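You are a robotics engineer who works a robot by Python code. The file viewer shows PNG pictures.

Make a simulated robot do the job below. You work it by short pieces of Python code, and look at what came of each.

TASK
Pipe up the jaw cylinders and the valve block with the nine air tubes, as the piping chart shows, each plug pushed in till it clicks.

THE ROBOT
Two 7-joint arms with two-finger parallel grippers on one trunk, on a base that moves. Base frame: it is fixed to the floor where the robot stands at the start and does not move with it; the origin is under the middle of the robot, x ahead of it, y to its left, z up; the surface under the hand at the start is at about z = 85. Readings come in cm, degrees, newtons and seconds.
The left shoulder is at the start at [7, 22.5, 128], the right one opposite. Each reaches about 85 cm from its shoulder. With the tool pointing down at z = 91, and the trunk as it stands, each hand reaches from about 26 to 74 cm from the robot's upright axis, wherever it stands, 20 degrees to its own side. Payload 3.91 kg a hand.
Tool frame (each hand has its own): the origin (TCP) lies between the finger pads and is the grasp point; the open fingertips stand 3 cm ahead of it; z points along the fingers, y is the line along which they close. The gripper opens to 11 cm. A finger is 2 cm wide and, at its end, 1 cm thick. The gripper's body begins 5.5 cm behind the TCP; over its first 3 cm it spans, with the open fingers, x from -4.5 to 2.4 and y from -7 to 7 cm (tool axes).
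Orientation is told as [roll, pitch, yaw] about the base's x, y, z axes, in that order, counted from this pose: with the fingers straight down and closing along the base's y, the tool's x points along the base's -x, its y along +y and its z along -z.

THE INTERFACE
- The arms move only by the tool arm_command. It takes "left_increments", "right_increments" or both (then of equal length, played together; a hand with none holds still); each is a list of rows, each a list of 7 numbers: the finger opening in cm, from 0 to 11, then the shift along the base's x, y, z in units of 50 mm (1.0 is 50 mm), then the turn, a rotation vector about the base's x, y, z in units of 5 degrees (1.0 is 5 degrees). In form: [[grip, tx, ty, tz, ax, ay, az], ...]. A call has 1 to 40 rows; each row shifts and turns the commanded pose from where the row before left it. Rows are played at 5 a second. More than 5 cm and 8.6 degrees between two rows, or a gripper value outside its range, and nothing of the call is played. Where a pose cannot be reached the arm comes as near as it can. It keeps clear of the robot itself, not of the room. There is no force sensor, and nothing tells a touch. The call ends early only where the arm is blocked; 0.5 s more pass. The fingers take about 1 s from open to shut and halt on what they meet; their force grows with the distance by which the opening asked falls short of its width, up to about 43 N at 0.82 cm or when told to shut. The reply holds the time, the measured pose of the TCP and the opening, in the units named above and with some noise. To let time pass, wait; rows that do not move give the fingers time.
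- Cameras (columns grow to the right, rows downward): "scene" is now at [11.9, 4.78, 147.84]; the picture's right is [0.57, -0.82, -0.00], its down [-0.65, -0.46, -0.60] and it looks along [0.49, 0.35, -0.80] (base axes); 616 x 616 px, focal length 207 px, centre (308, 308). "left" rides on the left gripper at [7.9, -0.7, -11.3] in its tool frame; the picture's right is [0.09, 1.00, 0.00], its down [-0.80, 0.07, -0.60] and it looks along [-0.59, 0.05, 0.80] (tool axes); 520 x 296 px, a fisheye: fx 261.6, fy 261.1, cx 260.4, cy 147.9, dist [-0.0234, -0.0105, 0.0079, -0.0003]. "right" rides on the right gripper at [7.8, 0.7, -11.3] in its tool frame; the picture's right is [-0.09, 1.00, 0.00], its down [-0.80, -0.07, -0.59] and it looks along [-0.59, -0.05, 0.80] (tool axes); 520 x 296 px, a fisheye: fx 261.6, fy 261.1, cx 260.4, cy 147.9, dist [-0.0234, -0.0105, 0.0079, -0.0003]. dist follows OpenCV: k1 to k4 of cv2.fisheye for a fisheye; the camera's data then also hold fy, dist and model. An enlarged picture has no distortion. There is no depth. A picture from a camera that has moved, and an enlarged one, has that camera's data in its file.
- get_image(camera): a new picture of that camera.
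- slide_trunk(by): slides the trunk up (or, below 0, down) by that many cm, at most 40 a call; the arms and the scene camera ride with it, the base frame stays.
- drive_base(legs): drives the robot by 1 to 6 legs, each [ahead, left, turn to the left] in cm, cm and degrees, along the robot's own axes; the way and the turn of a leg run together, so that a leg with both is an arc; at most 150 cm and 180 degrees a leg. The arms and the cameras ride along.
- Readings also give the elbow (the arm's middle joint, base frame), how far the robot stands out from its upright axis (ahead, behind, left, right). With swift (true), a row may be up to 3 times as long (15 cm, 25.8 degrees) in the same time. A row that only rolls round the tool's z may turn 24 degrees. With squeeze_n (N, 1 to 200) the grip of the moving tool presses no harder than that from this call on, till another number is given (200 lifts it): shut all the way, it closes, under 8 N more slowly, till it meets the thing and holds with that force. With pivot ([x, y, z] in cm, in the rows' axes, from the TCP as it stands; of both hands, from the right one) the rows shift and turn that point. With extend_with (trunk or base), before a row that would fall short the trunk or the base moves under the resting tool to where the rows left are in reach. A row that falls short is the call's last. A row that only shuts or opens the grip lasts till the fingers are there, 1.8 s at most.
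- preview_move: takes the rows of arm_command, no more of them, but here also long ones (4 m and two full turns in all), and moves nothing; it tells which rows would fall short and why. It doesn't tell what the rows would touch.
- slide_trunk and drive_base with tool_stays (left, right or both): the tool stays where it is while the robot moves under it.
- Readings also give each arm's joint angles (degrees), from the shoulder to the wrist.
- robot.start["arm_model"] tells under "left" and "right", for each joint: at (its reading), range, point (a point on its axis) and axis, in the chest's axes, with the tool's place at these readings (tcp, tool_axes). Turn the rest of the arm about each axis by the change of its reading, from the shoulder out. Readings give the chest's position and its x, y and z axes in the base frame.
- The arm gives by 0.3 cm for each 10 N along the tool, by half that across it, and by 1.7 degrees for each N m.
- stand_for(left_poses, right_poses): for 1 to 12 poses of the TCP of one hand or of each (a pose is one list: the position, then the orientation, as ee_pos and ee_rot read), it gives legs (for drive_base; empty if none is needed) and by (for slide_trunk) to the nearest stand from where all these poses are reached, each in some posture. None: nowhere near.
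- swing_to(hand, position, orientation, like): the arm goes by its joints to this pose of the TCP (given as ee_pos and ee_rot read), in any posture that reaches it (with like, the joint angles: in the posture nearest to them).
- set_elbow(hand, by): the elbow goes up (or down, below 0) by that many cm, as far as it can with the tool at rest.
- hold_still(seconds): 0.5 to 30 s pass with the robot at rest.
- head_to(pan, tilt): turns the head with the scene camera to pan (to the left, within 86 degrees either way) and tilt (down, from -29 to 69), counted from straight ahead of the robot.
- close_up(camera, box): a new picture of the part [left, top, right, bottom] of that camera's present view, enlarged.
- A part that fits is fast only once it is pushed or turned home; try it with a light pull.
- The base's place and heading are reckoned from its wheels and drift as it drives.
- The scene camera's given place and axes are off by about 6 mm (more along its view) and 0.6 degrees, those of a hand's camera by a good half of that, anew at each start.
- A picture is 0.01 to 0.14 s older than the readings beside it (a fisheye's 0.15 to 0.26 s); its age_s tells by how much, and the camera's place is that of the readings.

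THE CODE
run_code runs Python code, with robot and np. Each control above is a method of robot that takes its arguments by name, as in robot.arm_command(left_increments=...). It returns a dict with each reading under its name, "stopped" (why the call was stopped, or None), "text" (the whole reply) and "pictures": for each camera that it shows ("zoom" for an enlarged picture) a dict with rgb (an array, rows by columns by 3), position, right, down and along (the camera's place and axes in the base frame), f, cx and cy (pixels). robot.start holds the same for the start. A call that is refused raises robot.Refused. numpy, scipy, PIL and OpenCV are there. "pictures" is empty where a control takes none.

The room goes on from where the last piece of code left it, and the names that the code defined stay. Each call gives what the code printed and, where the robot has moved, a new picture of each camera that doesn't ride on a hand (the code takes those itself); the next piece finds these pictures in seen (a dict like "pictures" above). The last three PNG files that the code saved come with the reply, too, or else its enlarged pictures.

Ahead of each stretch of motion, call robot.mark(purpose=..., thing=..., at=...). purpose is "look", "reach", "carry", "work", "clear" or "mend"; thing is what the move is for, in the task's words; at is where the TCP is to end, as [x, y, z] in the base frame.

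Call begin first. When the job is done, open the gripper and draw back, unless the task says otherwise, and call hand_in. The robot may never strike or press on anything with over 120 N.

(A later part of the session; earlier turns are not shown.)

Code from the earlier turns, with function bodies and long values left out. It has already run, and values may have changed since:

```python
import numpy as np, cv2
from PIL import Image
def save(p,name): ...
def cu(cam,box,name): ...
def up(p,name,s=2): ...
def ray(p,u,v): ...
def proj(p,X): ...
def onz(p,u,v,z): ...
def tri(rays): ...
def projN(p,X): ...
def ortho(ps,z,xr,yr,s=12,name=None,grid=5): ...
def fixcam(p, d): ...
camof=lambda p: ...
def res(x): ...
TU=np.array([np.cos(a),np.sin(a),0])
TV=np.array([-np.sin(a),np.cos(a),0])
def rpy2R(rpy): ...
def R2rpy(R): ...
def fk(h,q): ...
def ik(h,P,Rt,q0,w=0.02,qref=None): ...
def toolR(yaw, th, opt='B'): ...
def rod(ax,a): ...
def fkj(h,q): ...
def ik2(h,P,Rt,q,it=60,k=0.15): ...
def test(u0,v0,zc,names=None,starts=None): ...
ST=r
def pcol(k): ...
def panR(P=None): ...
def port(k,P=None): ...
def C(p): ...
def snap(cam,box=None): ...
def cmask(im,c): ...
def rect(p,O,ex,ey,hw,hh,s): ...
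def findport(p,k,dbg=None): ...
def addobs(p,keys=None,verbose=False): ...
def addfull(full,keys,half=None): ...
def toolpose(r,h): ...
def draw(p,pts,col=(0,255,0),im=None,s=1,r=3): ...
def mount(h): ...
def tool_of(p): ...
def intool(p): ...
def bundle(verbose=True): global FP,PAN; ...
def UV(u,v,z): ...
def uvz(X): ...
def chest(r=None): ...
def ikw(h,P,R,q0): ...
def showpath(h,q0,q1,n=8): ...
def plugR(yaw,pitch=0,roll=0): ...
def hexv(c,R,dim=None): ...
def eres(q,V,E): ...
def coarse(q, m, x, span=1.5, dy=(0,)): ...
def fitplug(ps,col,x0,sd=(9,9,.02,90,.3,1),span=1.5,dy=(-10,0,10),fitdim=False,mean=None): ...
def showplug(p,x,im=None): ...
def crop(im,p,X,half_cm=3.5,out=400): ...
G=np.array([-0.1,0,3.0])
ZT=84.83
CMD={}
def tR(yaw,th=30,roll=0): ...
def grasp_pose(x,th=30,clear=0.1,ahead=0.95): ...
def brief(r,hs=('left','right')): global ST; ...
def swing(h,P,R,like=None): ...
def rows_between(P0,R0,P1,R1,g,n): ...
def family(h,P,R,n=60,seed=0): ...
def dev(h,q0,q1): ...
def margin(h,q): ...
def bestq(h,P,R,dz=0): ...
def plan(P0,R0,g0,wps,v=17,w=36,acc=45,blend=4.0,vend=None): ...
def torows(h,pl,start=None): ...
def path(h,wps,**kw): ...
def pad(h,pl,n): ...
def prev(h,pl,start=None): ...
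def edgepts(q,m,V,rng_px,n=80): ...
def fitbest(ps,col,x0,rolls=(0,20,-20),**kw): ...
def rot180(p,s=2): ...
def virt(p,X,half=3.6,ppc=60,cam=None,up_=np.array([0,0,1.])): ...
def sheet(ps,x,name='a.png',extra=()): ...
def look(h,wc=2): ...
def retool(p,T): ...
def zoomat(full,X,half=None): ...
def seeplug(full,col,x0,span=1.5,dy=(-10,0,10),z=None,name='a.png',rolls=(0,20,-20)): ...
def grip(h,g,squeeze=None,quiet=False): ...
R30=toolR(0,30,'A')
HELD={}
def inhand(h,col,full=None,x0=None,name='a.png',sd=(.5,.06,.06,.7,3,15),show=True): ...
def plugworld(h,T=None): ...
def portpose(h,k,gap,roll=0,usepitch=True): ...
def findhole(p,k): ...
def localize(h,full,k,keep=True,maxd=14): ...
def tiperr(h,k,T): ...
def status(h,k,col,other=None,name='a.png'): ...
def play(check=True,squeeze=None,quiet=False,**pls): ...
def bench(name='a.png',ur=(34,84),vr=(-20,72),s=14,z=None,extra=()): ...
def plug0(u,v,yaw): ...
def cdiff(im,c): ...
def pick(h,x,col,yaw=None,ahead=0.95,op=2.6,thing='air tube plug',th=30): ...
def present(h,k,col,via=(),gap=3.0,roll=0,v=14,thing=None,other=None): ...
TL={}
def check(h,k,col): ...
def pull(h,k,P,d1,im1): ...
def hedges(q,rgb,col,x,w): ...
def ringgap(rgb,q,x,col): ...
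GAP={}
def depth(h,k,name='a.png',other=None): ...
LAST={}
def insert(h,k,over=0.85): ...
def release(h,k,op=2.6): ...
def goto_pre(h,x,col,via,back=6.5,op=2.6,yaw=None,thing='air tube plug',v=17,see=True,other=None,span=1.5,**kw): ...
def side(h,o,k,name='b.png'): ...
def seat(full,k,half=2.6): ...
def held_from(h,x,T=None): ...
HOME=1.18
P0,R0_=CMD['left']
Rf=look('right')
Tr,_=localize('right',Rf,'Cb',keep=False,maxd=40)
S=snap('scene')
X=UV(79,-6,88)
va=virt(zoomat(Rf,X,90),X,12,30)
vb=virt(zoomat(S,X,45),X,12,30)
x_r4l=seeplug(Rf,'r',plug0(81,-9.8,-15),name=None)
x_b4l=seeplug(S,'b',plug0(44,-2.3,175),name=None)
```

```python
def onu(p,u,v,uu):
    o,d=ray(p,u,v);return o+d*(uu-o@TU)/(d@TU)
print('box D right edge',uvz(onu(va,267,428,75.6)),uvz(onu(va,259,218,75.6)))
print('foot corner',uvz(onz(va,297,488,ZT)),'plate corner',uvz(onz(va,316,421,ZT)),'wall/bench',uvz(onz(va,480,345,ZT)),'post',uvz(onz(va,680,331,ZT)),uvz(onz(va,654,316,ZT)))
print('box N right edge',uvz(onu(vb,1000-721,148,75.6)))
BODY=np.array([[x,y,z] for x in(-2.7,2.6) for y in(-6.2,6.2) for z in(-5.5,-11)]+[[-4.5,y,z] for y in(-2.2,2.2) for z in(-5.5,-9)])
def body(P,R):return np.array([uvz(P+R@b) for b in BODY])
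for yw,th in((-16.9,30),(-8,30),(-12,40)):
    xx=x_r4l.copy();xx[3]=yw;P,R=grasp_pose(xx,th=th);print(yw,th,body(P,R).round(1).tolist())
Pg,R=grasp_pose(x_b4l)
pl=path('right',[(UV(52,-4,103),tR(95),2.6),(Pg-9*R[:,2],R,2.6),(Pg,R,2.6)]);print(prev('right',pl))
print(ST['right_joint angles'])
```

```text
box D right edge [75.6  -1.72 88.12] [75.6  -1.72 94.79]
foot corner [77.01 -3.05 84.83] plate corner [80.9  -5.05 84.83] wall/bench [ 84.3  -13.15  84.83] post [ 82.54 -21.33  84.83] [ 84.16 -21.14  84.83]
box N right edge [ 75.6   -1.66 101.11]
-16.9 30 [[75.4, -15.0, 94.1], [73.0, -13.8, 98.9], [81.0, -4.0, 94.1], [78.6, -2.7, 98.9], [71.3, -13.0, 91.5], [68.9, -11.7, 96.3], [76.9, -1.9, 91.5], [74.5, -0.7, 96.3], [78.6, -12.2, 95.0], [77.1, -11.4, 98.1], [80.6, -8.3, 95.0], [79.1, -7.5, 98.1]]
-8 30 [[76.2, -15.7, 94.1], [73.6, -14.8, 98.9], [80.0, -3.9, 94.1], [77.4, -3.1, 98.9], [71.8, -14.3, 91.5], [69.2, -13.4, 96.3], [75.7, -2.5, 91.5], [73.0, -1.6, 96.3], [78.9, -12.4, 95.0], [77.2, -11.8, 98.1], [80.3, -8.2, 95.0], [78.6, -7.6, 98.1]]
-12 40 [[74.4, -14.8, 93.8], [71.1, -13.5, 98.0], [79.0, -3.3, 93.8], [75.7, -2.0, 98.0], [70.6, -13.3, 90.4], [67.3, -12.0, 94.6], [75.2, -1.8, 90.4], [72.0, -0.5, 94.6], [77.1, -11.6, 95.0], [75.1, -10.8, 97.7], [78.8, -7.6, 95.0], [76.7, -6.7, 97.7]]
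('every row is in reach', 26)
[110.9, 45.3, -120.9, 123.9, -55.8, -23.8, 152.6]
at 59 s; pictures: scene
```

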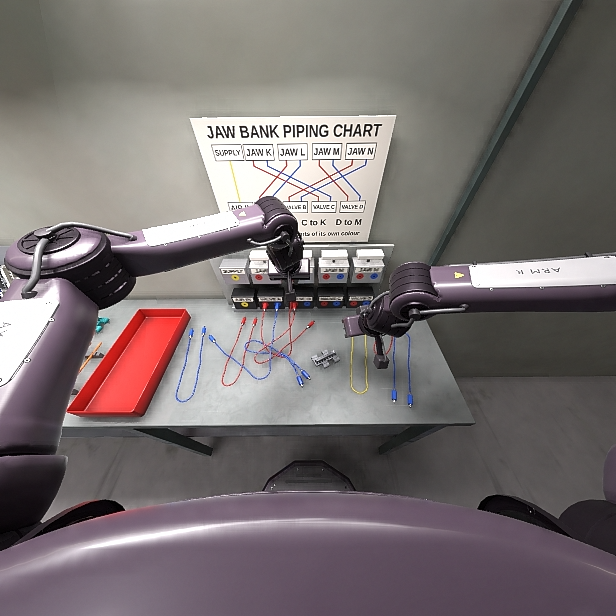

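```python
q=C(intool(Rf));o_=lambda u,v,x:(lambda o,d:o+d*(x-o[0])/d[0])(*ray(q,u,v))
print('rail corners',o_(93,224,2.4),o_(437,209,2.4),o_(113,187,2.4),o_(417,169,2.4))
w=release('left','Lr')
wl=path('left',[w,(UV(58,36,111),tR(-10),2.6),(UV(52,43,104),tR(-45),2.6)],v=15)
x=x_r4l.copy();xs=x.copy();xs[:3]-=1.2*TV
xx=goto_pre('right',xs,'r',[],yaw=-8,op=3.2,back=6,thing='red air tube at the right',other=dict(left=wl),see=False)
Rf=look('right');x=seeplug(Rf,'r',x_r4l);Lf=look('left');Image.fromarray(rot180(Lf)).save('b.png')
```

```text
rail corners [ 2.4  -5.36 -7.48] [ 2.4   5.32 -7.58] [ 2.4  -5.3  -5.72] [ 2.4   5.43 -5.75]
t 62.6 stopped None chest z 127.9
  right [ 75.58 -10.41  93.17] [0.0, -30.1, -7.9] open 3.24 err [-0.07 -0.21 -0.05] [-0.  -0.1  0.1] q [  94   41 -120   72  -45  -12  140] elb [ 39. -18. 129.]
  left [ 51.85  42.93 104.14] [0.0, -30.3, -45.0] open 2.65 err [-0.15 -0.07  0.14] [-0.2 -0.2 -0. ] q [ 97  78 -99 129 -57   1  86] elb [ 25.  75. 129.]
plug [ 80.   -10.31  85.44] [-16.8    0.16   0.73] [67] 0.004
at 63 s; pictures: scene, a.png, b.png
```

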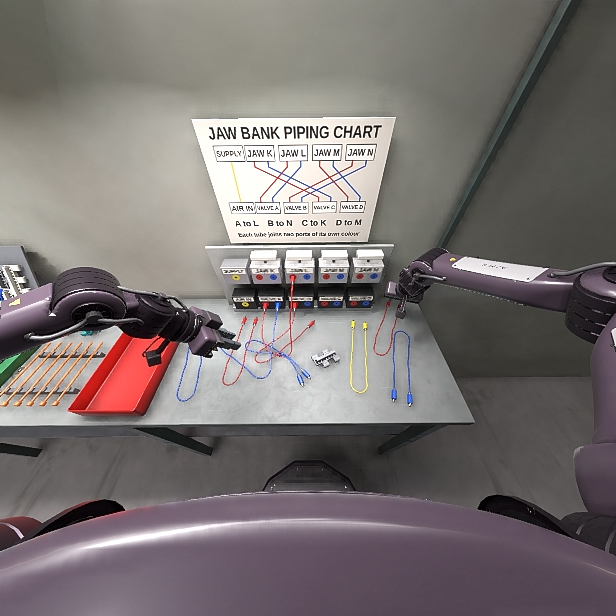

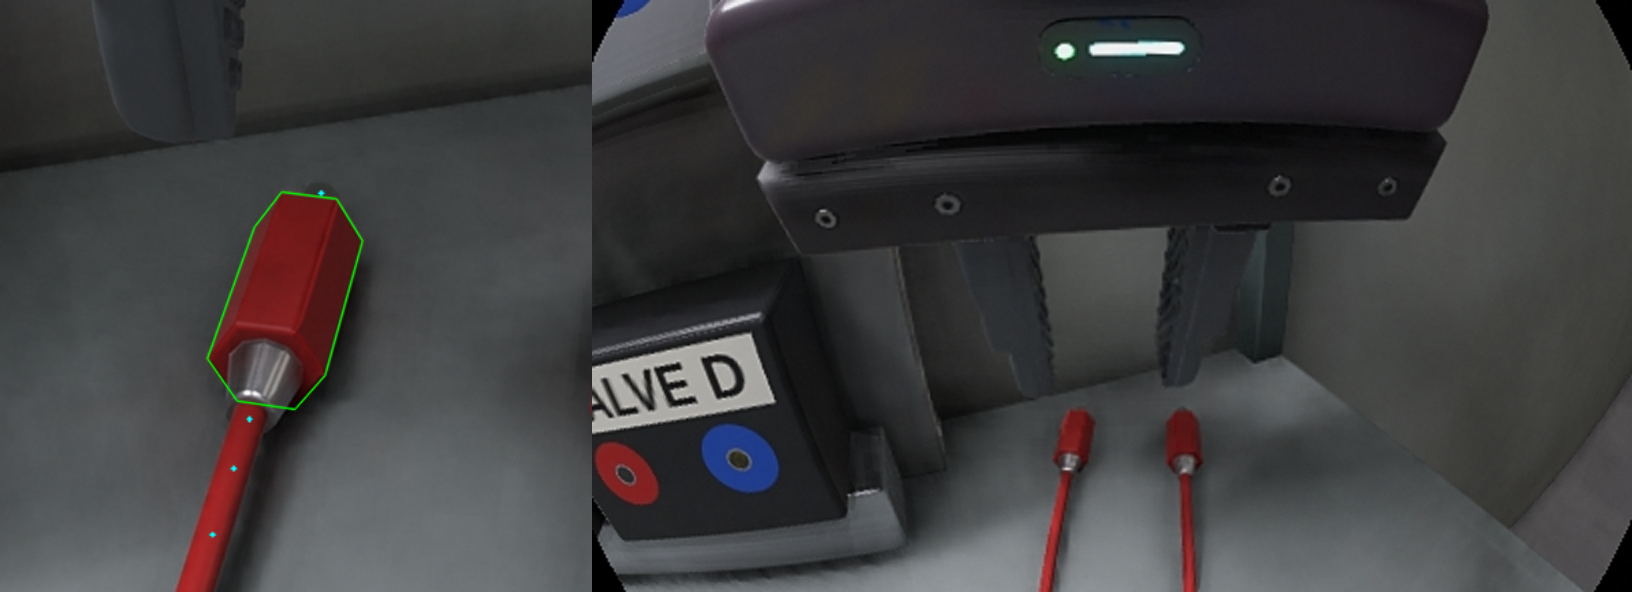

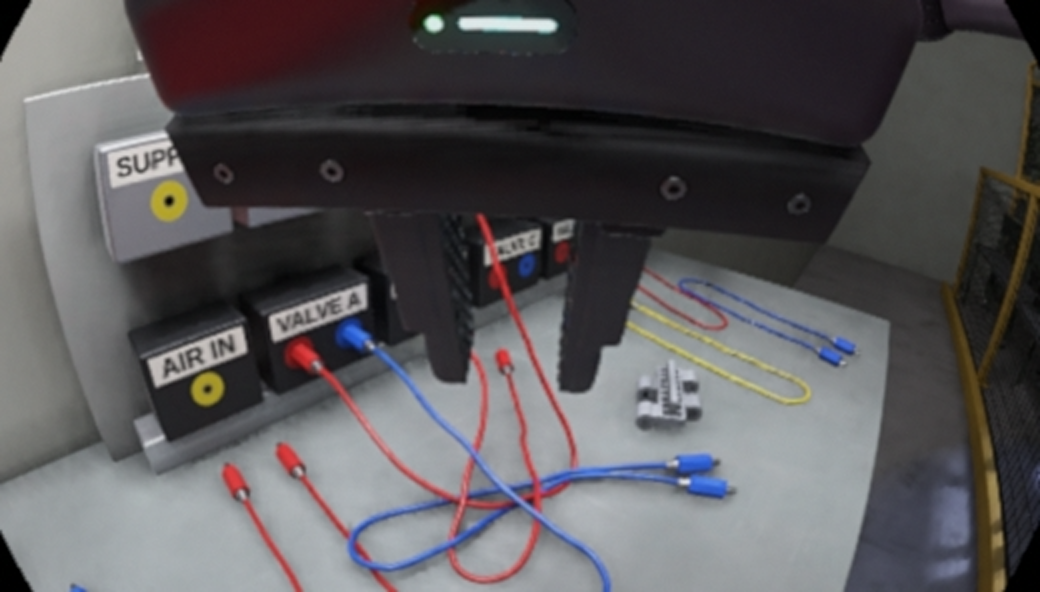

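```python
BODY[:8,1]=np.sign(BODY[:8,1])*5.6
def pick(h,x,col,yaw=None,ahead=0.95,op=2.6,thing='air tube plug',th=30,side_=0):
    xx=np.array(x[:6]);xx[3]=x[3] if yaw is None else yaw
    Pg,R=grasp_pose(xx,ahead=ahead,th=th);Pg=Pg+side_*R[:,1];robot.mark(purpose='reach',thing=thing,at=Pg.tolist())
    play(quiet=True,**{h:path(h,[(Pg-2.5*R[:,2],R,op),(Pg,R,op)],v=9,vend=(3,.6))})
    f=look(h,wc=0);dz=f['tool'][0][2]-Pg[2];print('at grasp',uvz(f['tool'][0]-Pg),np.round(ST[h+'_joint angles']))
    xs=seeplug(f,col,x,span=.7,dy=(0,),name=None,rolls=(0,));x0=held_from(h,xs,f['tool']);print('before closing',x0[:3]-R30@G,x0[3:])
    if np.abs(x0[:3]-R30@G).max()>.75:raise RuntimeError('plug not where expected')
    if dz>.2:play(quiet=True,**{h:[(Pg-[0,0,dz-.05],R,op)]});x0[2]+=dz-.05
    r=grip(h,0);x0[1]=0;x0[3]=0
    return inhand(h,col,x0=x0,name='c.png')
xh=pick('right',x,'r',yaw=-12,op=2.8,side_=-.15,thing='red air tube at the right')
P0,R0_=CMD['right']
xn=present('right','Dr','r',via=[(P0-3*R0_[:,2]-.5*TV,R0_,0),(UV(69,-8.5,97),tR(-5),0),(UV(65,2,96.5),tR(9.5),0)],v=15)
S=bench('b.png')
```

```text
at grasp [0.01 0.   0.11] [  85.   31. -119.   55.  -42.  -10.  141.]
plug [ 80.   -10.49  85.44] [-16.87   1.27   0.05] [66] 0.005
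before closing [ 0.07 -0.03 -0.15] [-5.04  1.46  0.05]
t 64.8 stopped None chest z 127.9
  right [78.53 -9.93 88.15] [-0.1, -29.7, -11.8] open 1.22 err [ 0.05 -0.07  0.12] [-0.   0.3  0.2] q [  85   31 -119   54  -42  -10  141] elb [ 42. -13. 125.]
in hand [ 0.12 -0.02 -0.16] [0.1 2.2 2.4] 46 of 50
t 67.8 stopped None chest z 128.08
  right [69.65  5.58 93.7 ] [0.1, -30.0, 9.7] open 1.22 err [0.19 0.17 0.03] [0.1 0.1 0.2] q [  93   37 -115   91  -48  -22  141] elb [ 40. -16. 129.]
in hand [ 0.14 -0.02 -0.17] [0.3 2.2 2.4] 46 of 51
ports ['Cr', 'Cb', 'Dr', 'Db'] shift [-0.18 -0.01 -0.07] [ 0.02  0.04 -0.  ] res 0.2
tip-port [-2.08  0.05  0.04] angles [0.17 2.1 ]
at 68 s; pictures: scene, c.png, a.png, b.png
```

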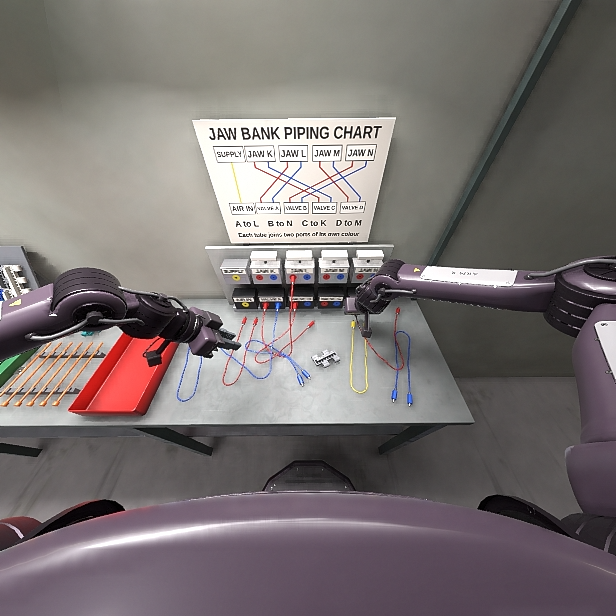

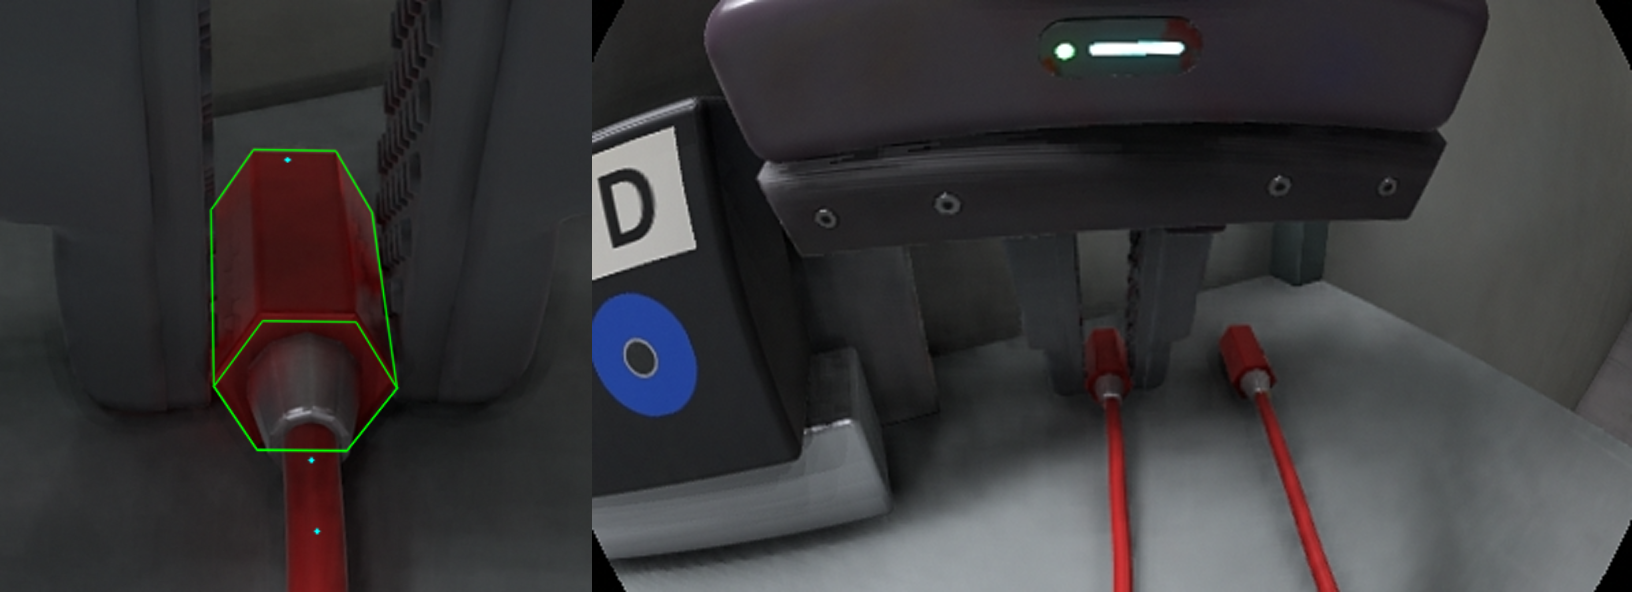

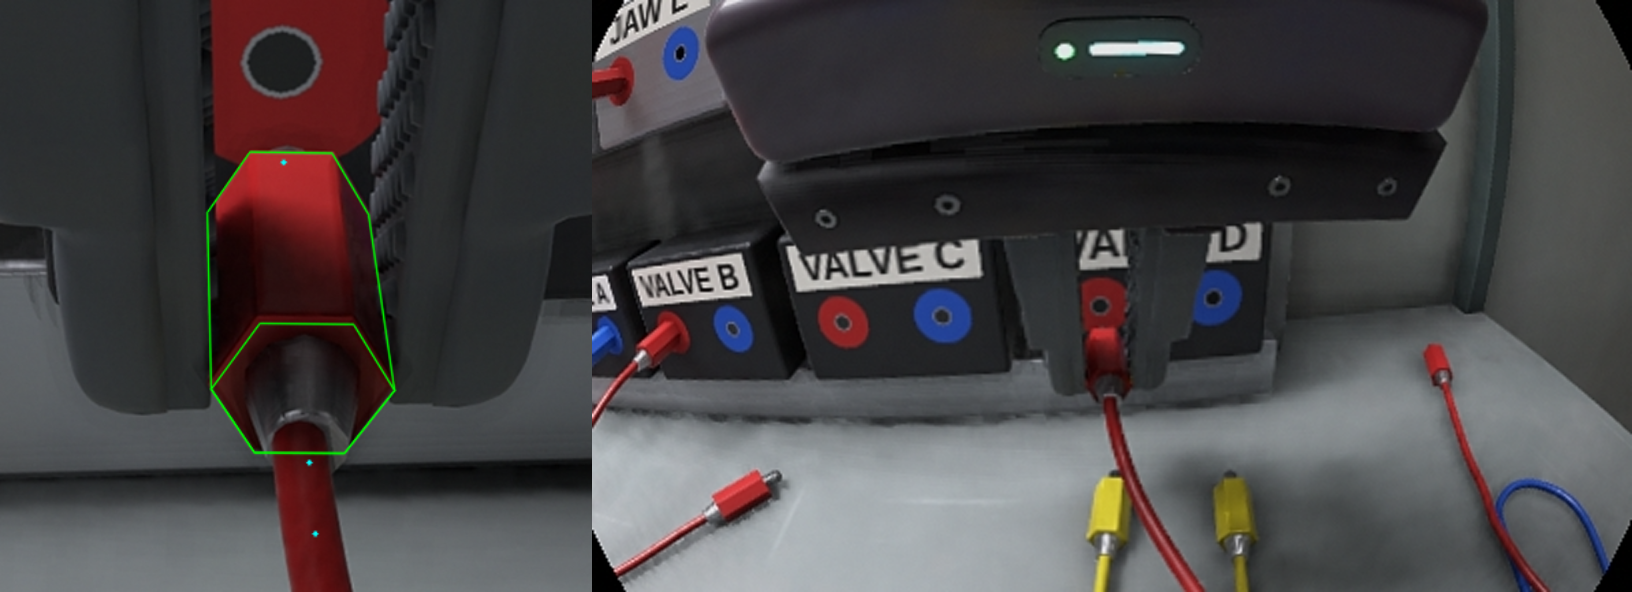

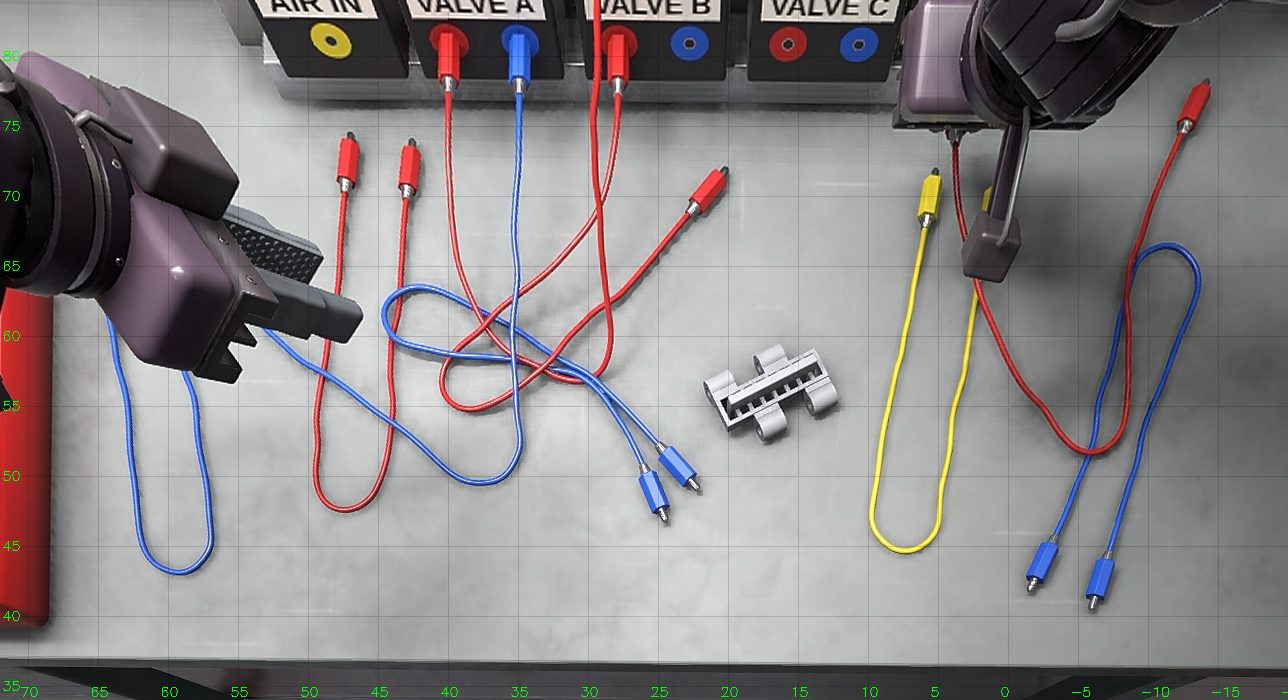

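```python
ok=insert('right','Dr',over=.75);S=bench('b.png')
```

```text
ports ['Cr', 'Cb', 'Db'] shift [-0.24  0.03 -0.04] [-0.    0.02  0.01] res 0.3
tip-port [ 1.12  0.01 -0.08] angles [0.23 1.24] give [ 0.84 -0.05  0.06] ring gap px, slip px (np.float64(51.7), np.float64(0.8))
ports ['Cr', 'Cb', 'Db'] shift [ 0.07  0.03 -0.01] [-0.1  -0.02  0.04] res 0.5
tip-port [ 1.27 -0.   -0.06] angles [0.06 2.28] give [-0.37 -0.05  0.12] ring gap px, slip px (np.float64(47.0), np.float64(1.5))
HOLDS
at 70 s; pictures: scene, a.png, b.png
```

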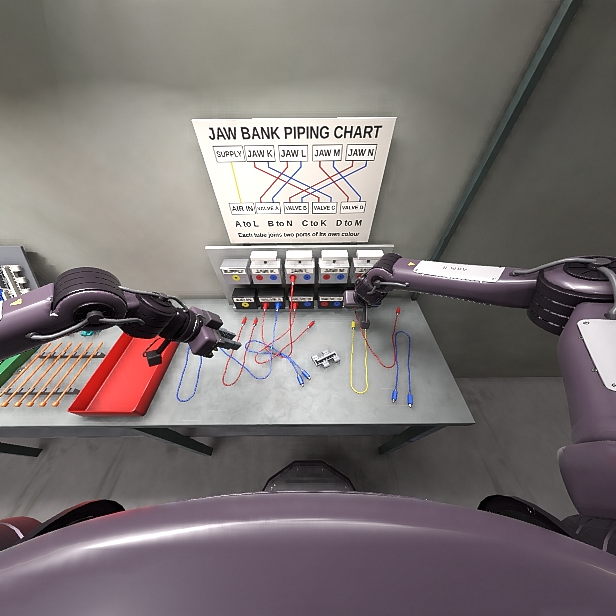

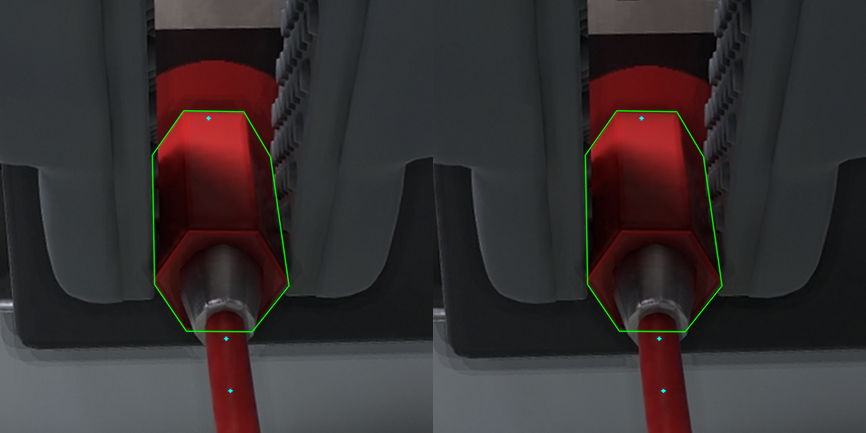

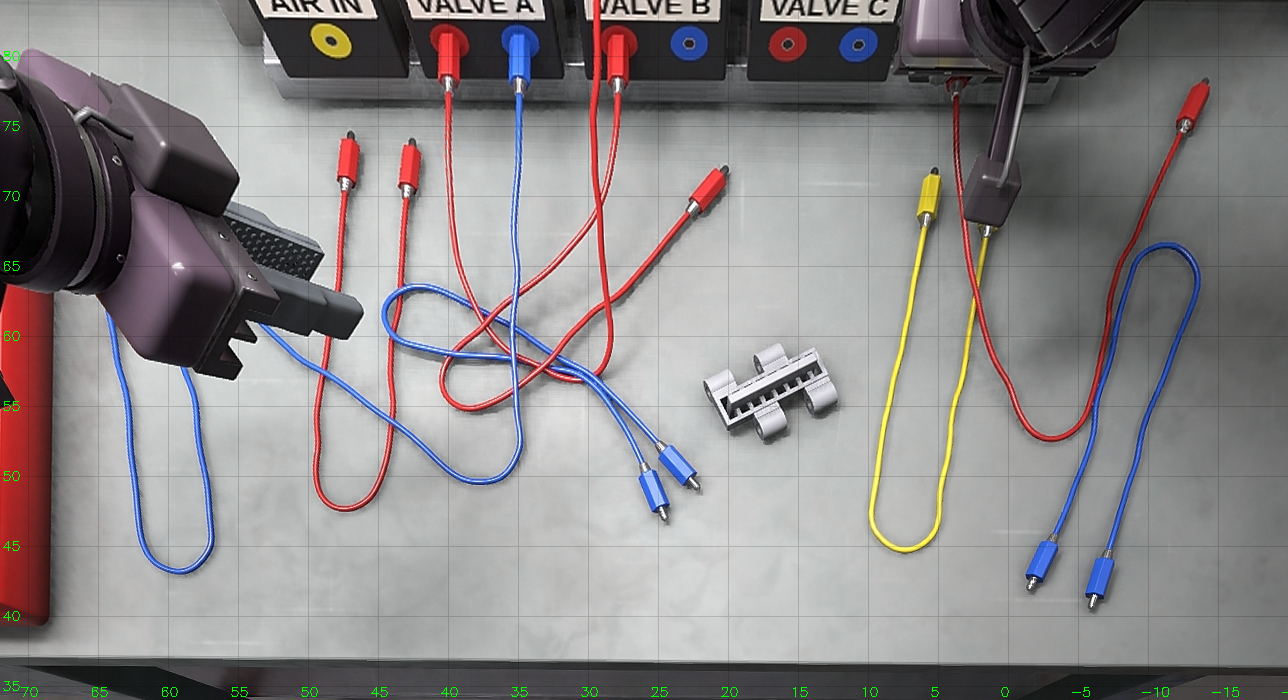

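```python
def insert(h,k,over=0.78):
    d,ang=tiperr(h,k,TL[h]);d[2]+=.04;Rp=panR();P0,R0_=CMD[h];ax=Rp[:,0];Pf=P0-Rp@d
    robot.mark(purpose='work',thing='push plug into '+k,at=(Pf+HOME*ax).tolist())
    pl=path(h,[(Pf-.6*ax,R0_,0),(Pf+(HOME+over)*ax,R0_,0)],v=3.0,blend=.3)
    play(quiet=True,**{h:pl+[pl[-1]]*2})
    d1,im1=depth(h,k,name=None);LAST[h]=(Pf,d1,im1)
    if d1[0]<HOME-.15 or GAP[h][0]>49.7:Image.fromarray(im1).save('a.png');print('NOT SURE IT IS HOME');return False
    return pull(h,k,Pf+(d1[0]-.3)*ax,d1,im1)
w=release('right','Dr')
x=goto_pre('right',x_b4l,'b',[w,(UV(62,2,100),tR(40),2.6),(UV(52,-3,100),tR(125),2.6)],thing='blue air tube at the right',w=40)
```

```text
t 77.0 stopped None chest z 127.95
  right [48.59 -3.58 93.63] [-0.2, -30.2, 173.6] open 2.66 err [ 0.06  0.09 -0.03] [0.2 0.2 0.3] q [ 106   41 -136   92  -70   38  -31] elb [ 38. -18. 133.]
plug [43.88 -2.45 85.44] [164.6   -0.09  -4.23] [65] 0.004
at 77 s; pictures: scene, a.png
```

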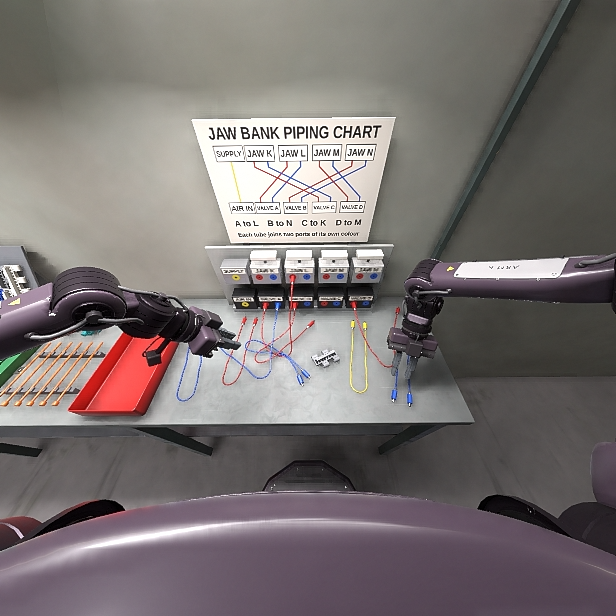

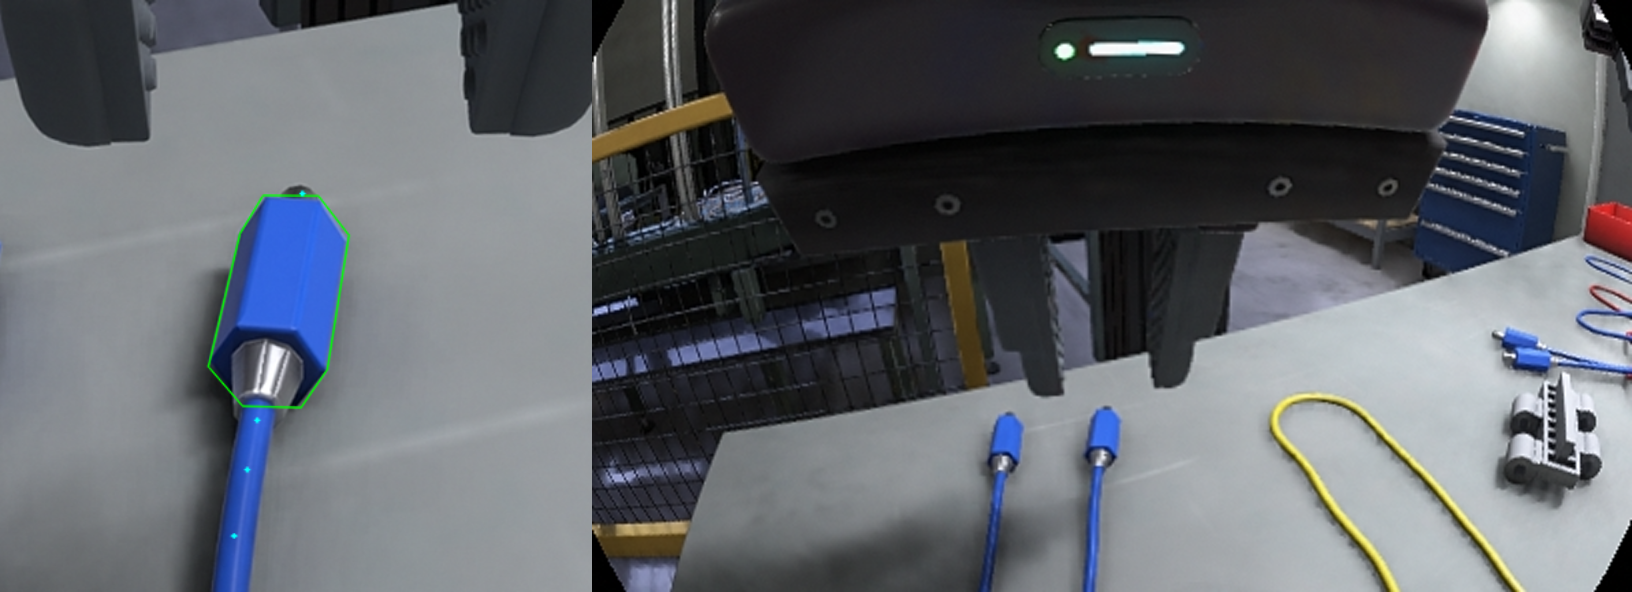

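```python
xh=pick('right',x,'b',thing='blue air tube at the right')
P0,R0_=CMD['right']
def present(h,k,col,via=(),gap=3.0,roll=0,v=14,thing=None,other=None,lead=2.5,**kw):
    P,R=portpose(h,k,gap,roll,usepitch=abs(HELD[h][4])>4);robot.mark(purpose='carry',thing=thing or 'air tube plug to '+k,at=P.tolist())
    play(**{h:path(h,list(via)+[(P-lead*panR()[:,0],R,0),(P,R,0)],v=v,**kw)},**(other or {}))
    return check(h,k,col)
xn=present('right','Db','b',via=[(P0+[0,0,6],tR(160),0),(UV(51,2,101),tR(95),0),(UV(61,1.5,99),tR(25),0)],v=15,w=42)
S=bench('b.png')
```

```text
at grasp [0.   0.07 0.14] [  95.   49. -129.   95.  -66.   28.  -23.]
plug [43.47 -2.31 85.2 ] [164.53  -0.1    0.27] [68] 0.007
before closing [ 0.39  0.1  -0.43] [-0.27 -0.26  0.13]
t 78.9 stopped None chest z 127.7
  right [45.35 -2.96 88.1 ] [0.0, -30.1, 164.8] open 1.23 err [0.04 0.17 0.07] [0.  0.1 0.2] q [  95   49 -129   95  -66   29  -23] elb [ 36. -21. 128.]
in hand [ 0.93 -0.05 -0.43] [0.7 5.9 3.7] 38 of 50
t 84.1 stopped None chest z 127.77
  right [68.78  1.04 94.  ] [0.0, -24.0, 9.6] open 1.23 err [-0.16  0.2  -0.19] [-0.   0.2  0.1] q [  89   44 -106   89  -56  -17  133] elb [ 38. -19. 127.]
in hand [ 0.84 -0.03 -0.36] [ 0.8  3.  -0.4] 47 of 50
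ports ['Cb', 'Dr', 'Db'] shift [-0.13  0.17 -0.11] [-0.09  0.02  0.16] res 0.6
tip-port [-2.26  0.27 -0.19] angles [ 0.79 -0.17]
at 84 s; pictures: scene, c.png, a.png, b.png
```

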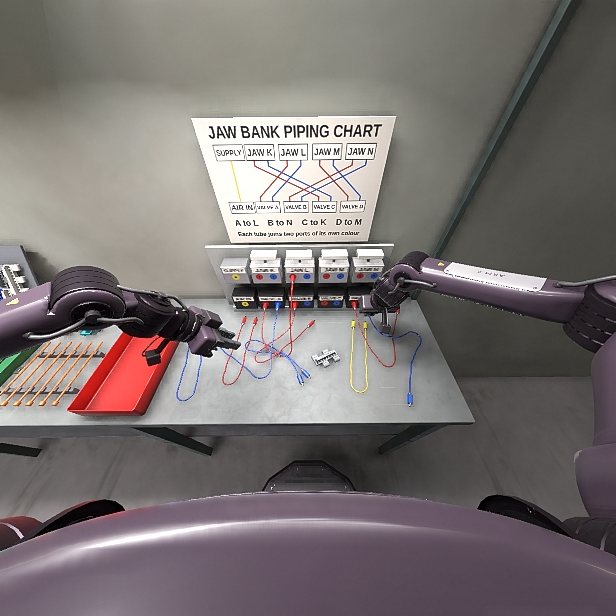

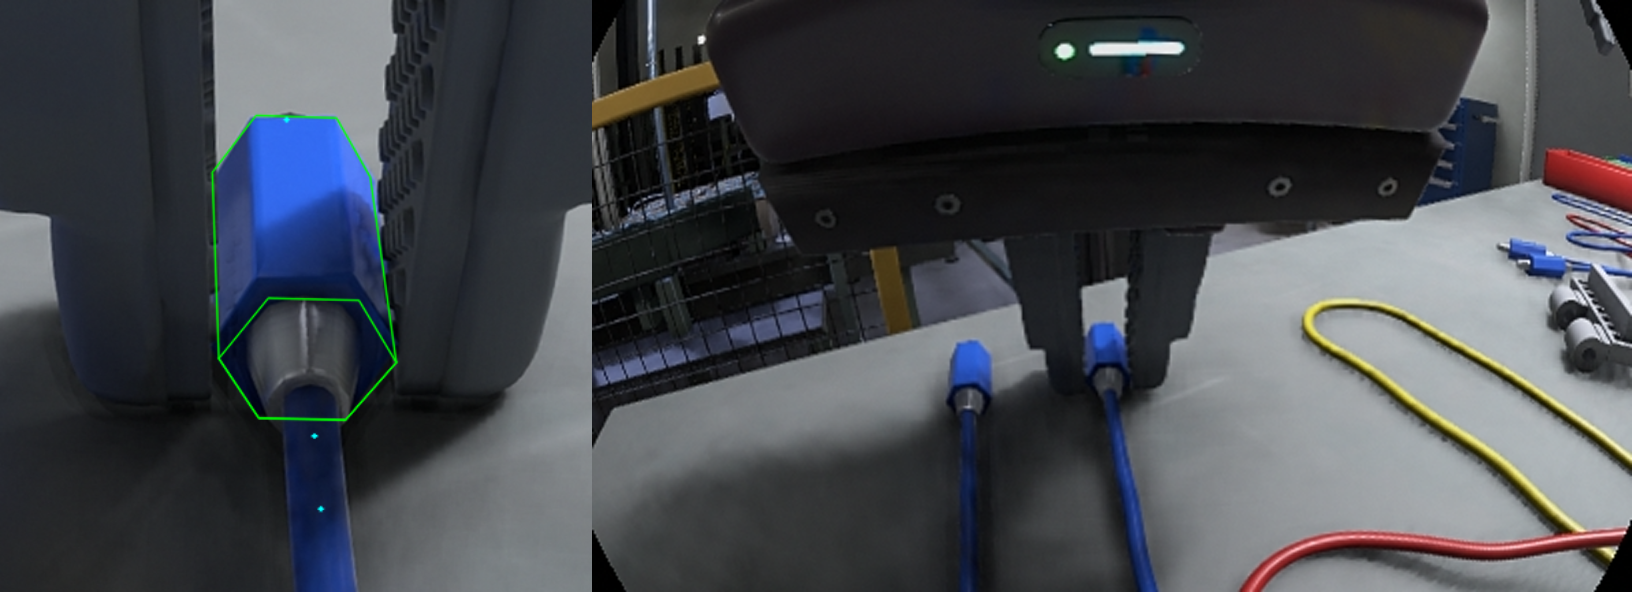

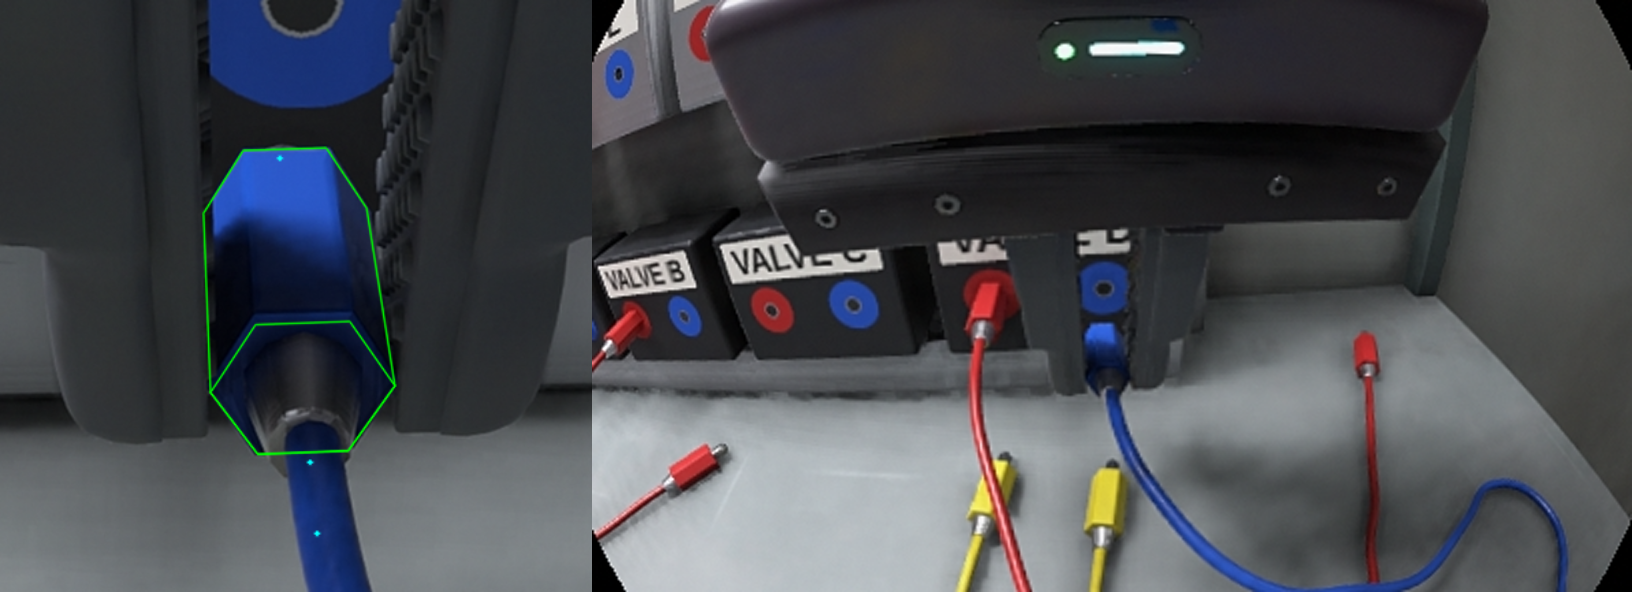

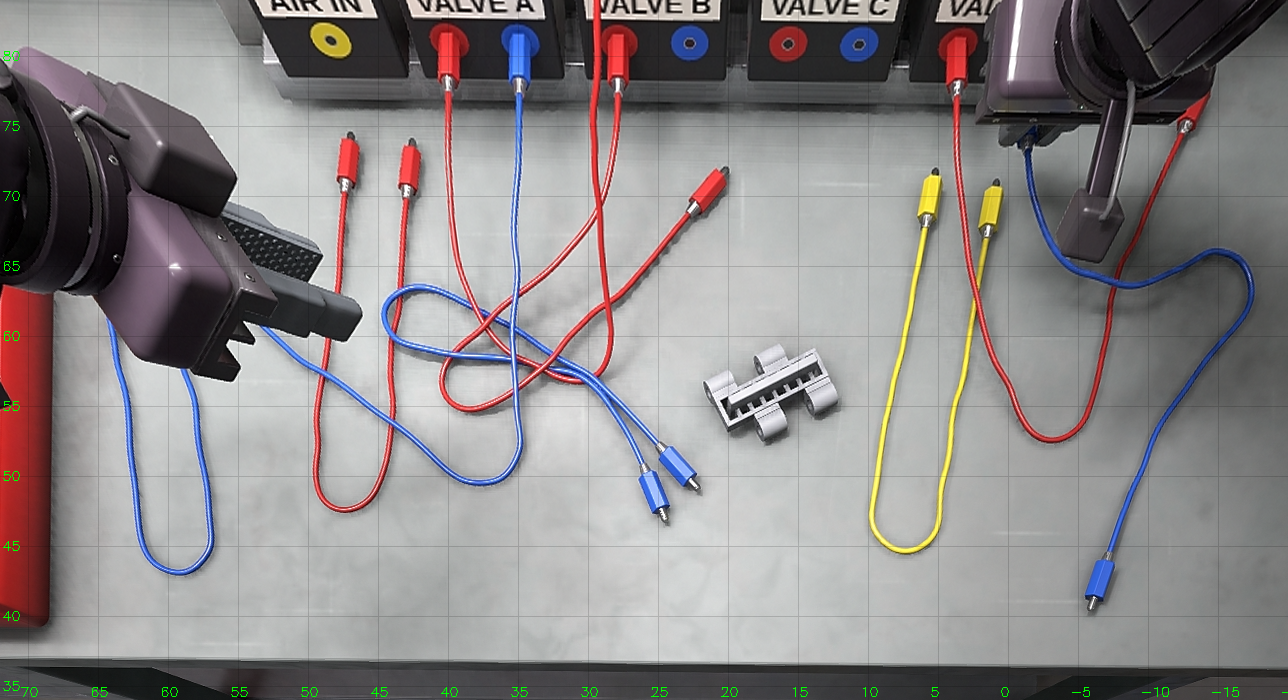

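```python
HELD['right']=xn.copy()
def refine(h,k,col,gap=2.2,pitch=0,roll=0):
    x=HELD[h];Rp=panR()@rod([1,0,0],np.radians(roll));A=Rp@plugR(0,pitch,0).T;tip=x[:3]+plugR(*x[3:6])[:,0]*2.3
    P=port(k)-Rp[:,0]*(gap-1)-A@tip+(CMD[h][0]-TL[h][0]);play(**{h:path(h,[(P,A@R30,0)],v=4,w=15)});return check(h,k,col)
xn=refine('right','Db','b',pitch=1)
```

```text
t 85.1 stopped None chest z 127.77
  right [69.63  0.78 94.15] [-0.2, -29.2, 9.5] open 1.23 err [-0.17  0.23  0.14] [-0.1 -0.1 -0.1] q [  88   46 -107   91  -50  -22  131] elb [ 38. -19. 127.]
in hand [ 0.8  -0.01 -0.33] [1.  2.5 0.3] 48 of 51
ports ['Cb', 'Dr', 'Db'] shift [-0.08  0.04 -0.09] [0.01 0.03 0.02] res 0.2
tip-port [-1.07 -0.1   0.14] angles [0.78 2.14]
at 85 s; pictures: scene, a.png
```

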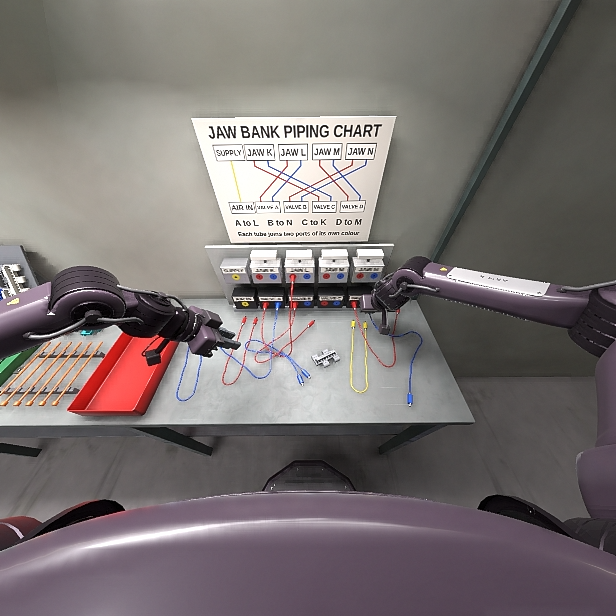

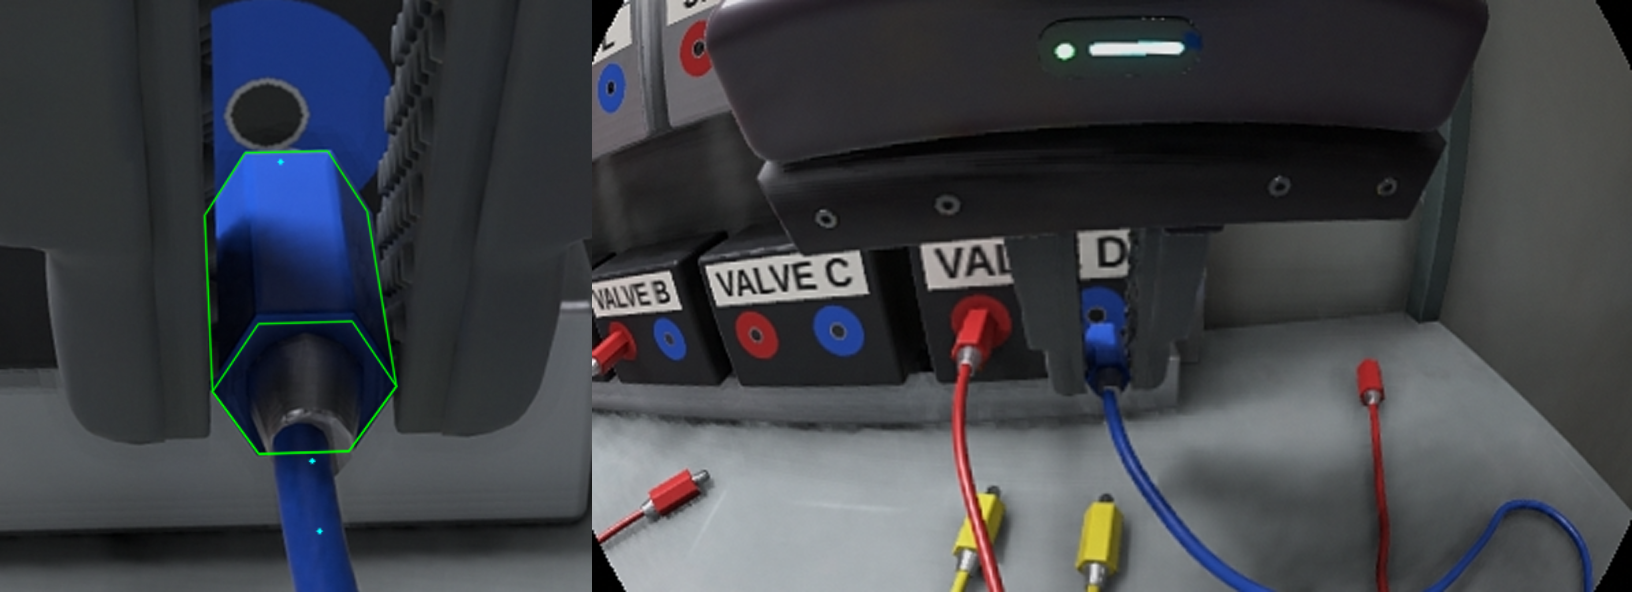

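```python
ok=insert('right','Db')
```

```text
ports ['Cb', 'Dr'] shift [-0.2   0.05 -0.04] [0.02 0.02 0.04] res 0.5
tip-port [ 1.4   0.03 -0.19] angles [1.02 1.51] give [ 0.66 -0.15  0.14] ring gap px, slip px (np.float64(53.6), np.float64(4.1))
NOT SURE IT IS HOME
at 87 s; pictures: scene, a.png
```

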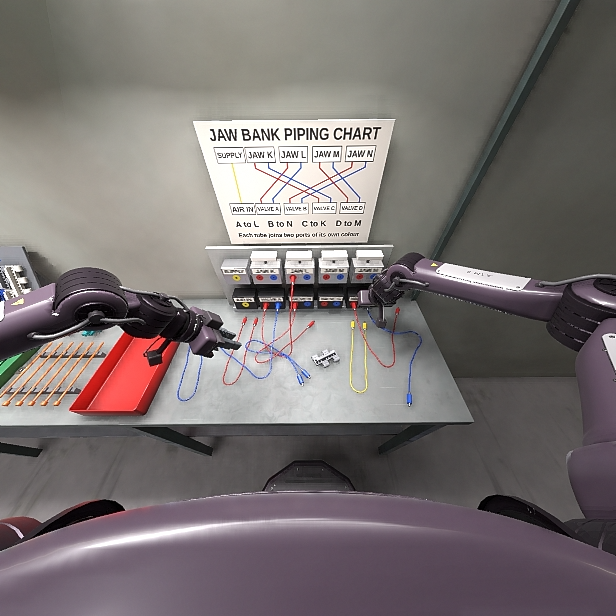

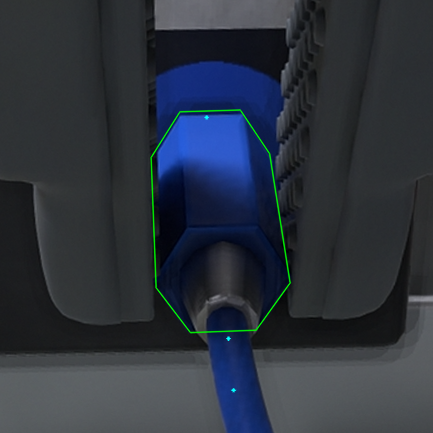

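```python
def more(h,k,dx=.35,dz=0):
    Pf,d1,im0=LAST[h];ax=panR()[:,0];P0,R0_=CMD[h];pl=path(h,[(P0+dx*ax+[0,0,dz],R0_,0)],v=2)
    play(quiet=True,**{h:pl+[pl[-1]]*2});d1,im1=depth(h,k,name=None);Pf=Pf+[0,0,dz];LAST[h]=(Pf,d1,im1)
    if GAP[h][0]>49.7:Image.fromarray(np.hstack([im0,im1])).save('a.png');print('NOT SURE IT IS HOME');return False
    return pull(h,k,Pf+(d1[0]-.3)*ax,d1,im1)
ok=more('right','Db',.4,.05)
```

```text
ports ['Cb', 'Dr'] shift [-0.1   0.14 -0.05] [0.   0.02 0.03] res 0.3
tip-port [ 1.61  0.01 -0.2 ] angles [1.07 1.12] give [ 0.82 -0.12  0.17] ring gap px, slip px (np.float64(45.1), np.float64(5.5))
ports ['Cb', 'Dr'] shift [-0.    0.07 -0.02] [-0.02  0.    0.01] res 0.4
tip-port [ 1.58 -0.01 -0.17] angles [0.97 2.09] give [-0.14 -0.11  0.22] ring gap px, slip px (np.float64(45.6), np.float64(5.3))
HOLDS
at 89 s; pictures: scene, a.png
```

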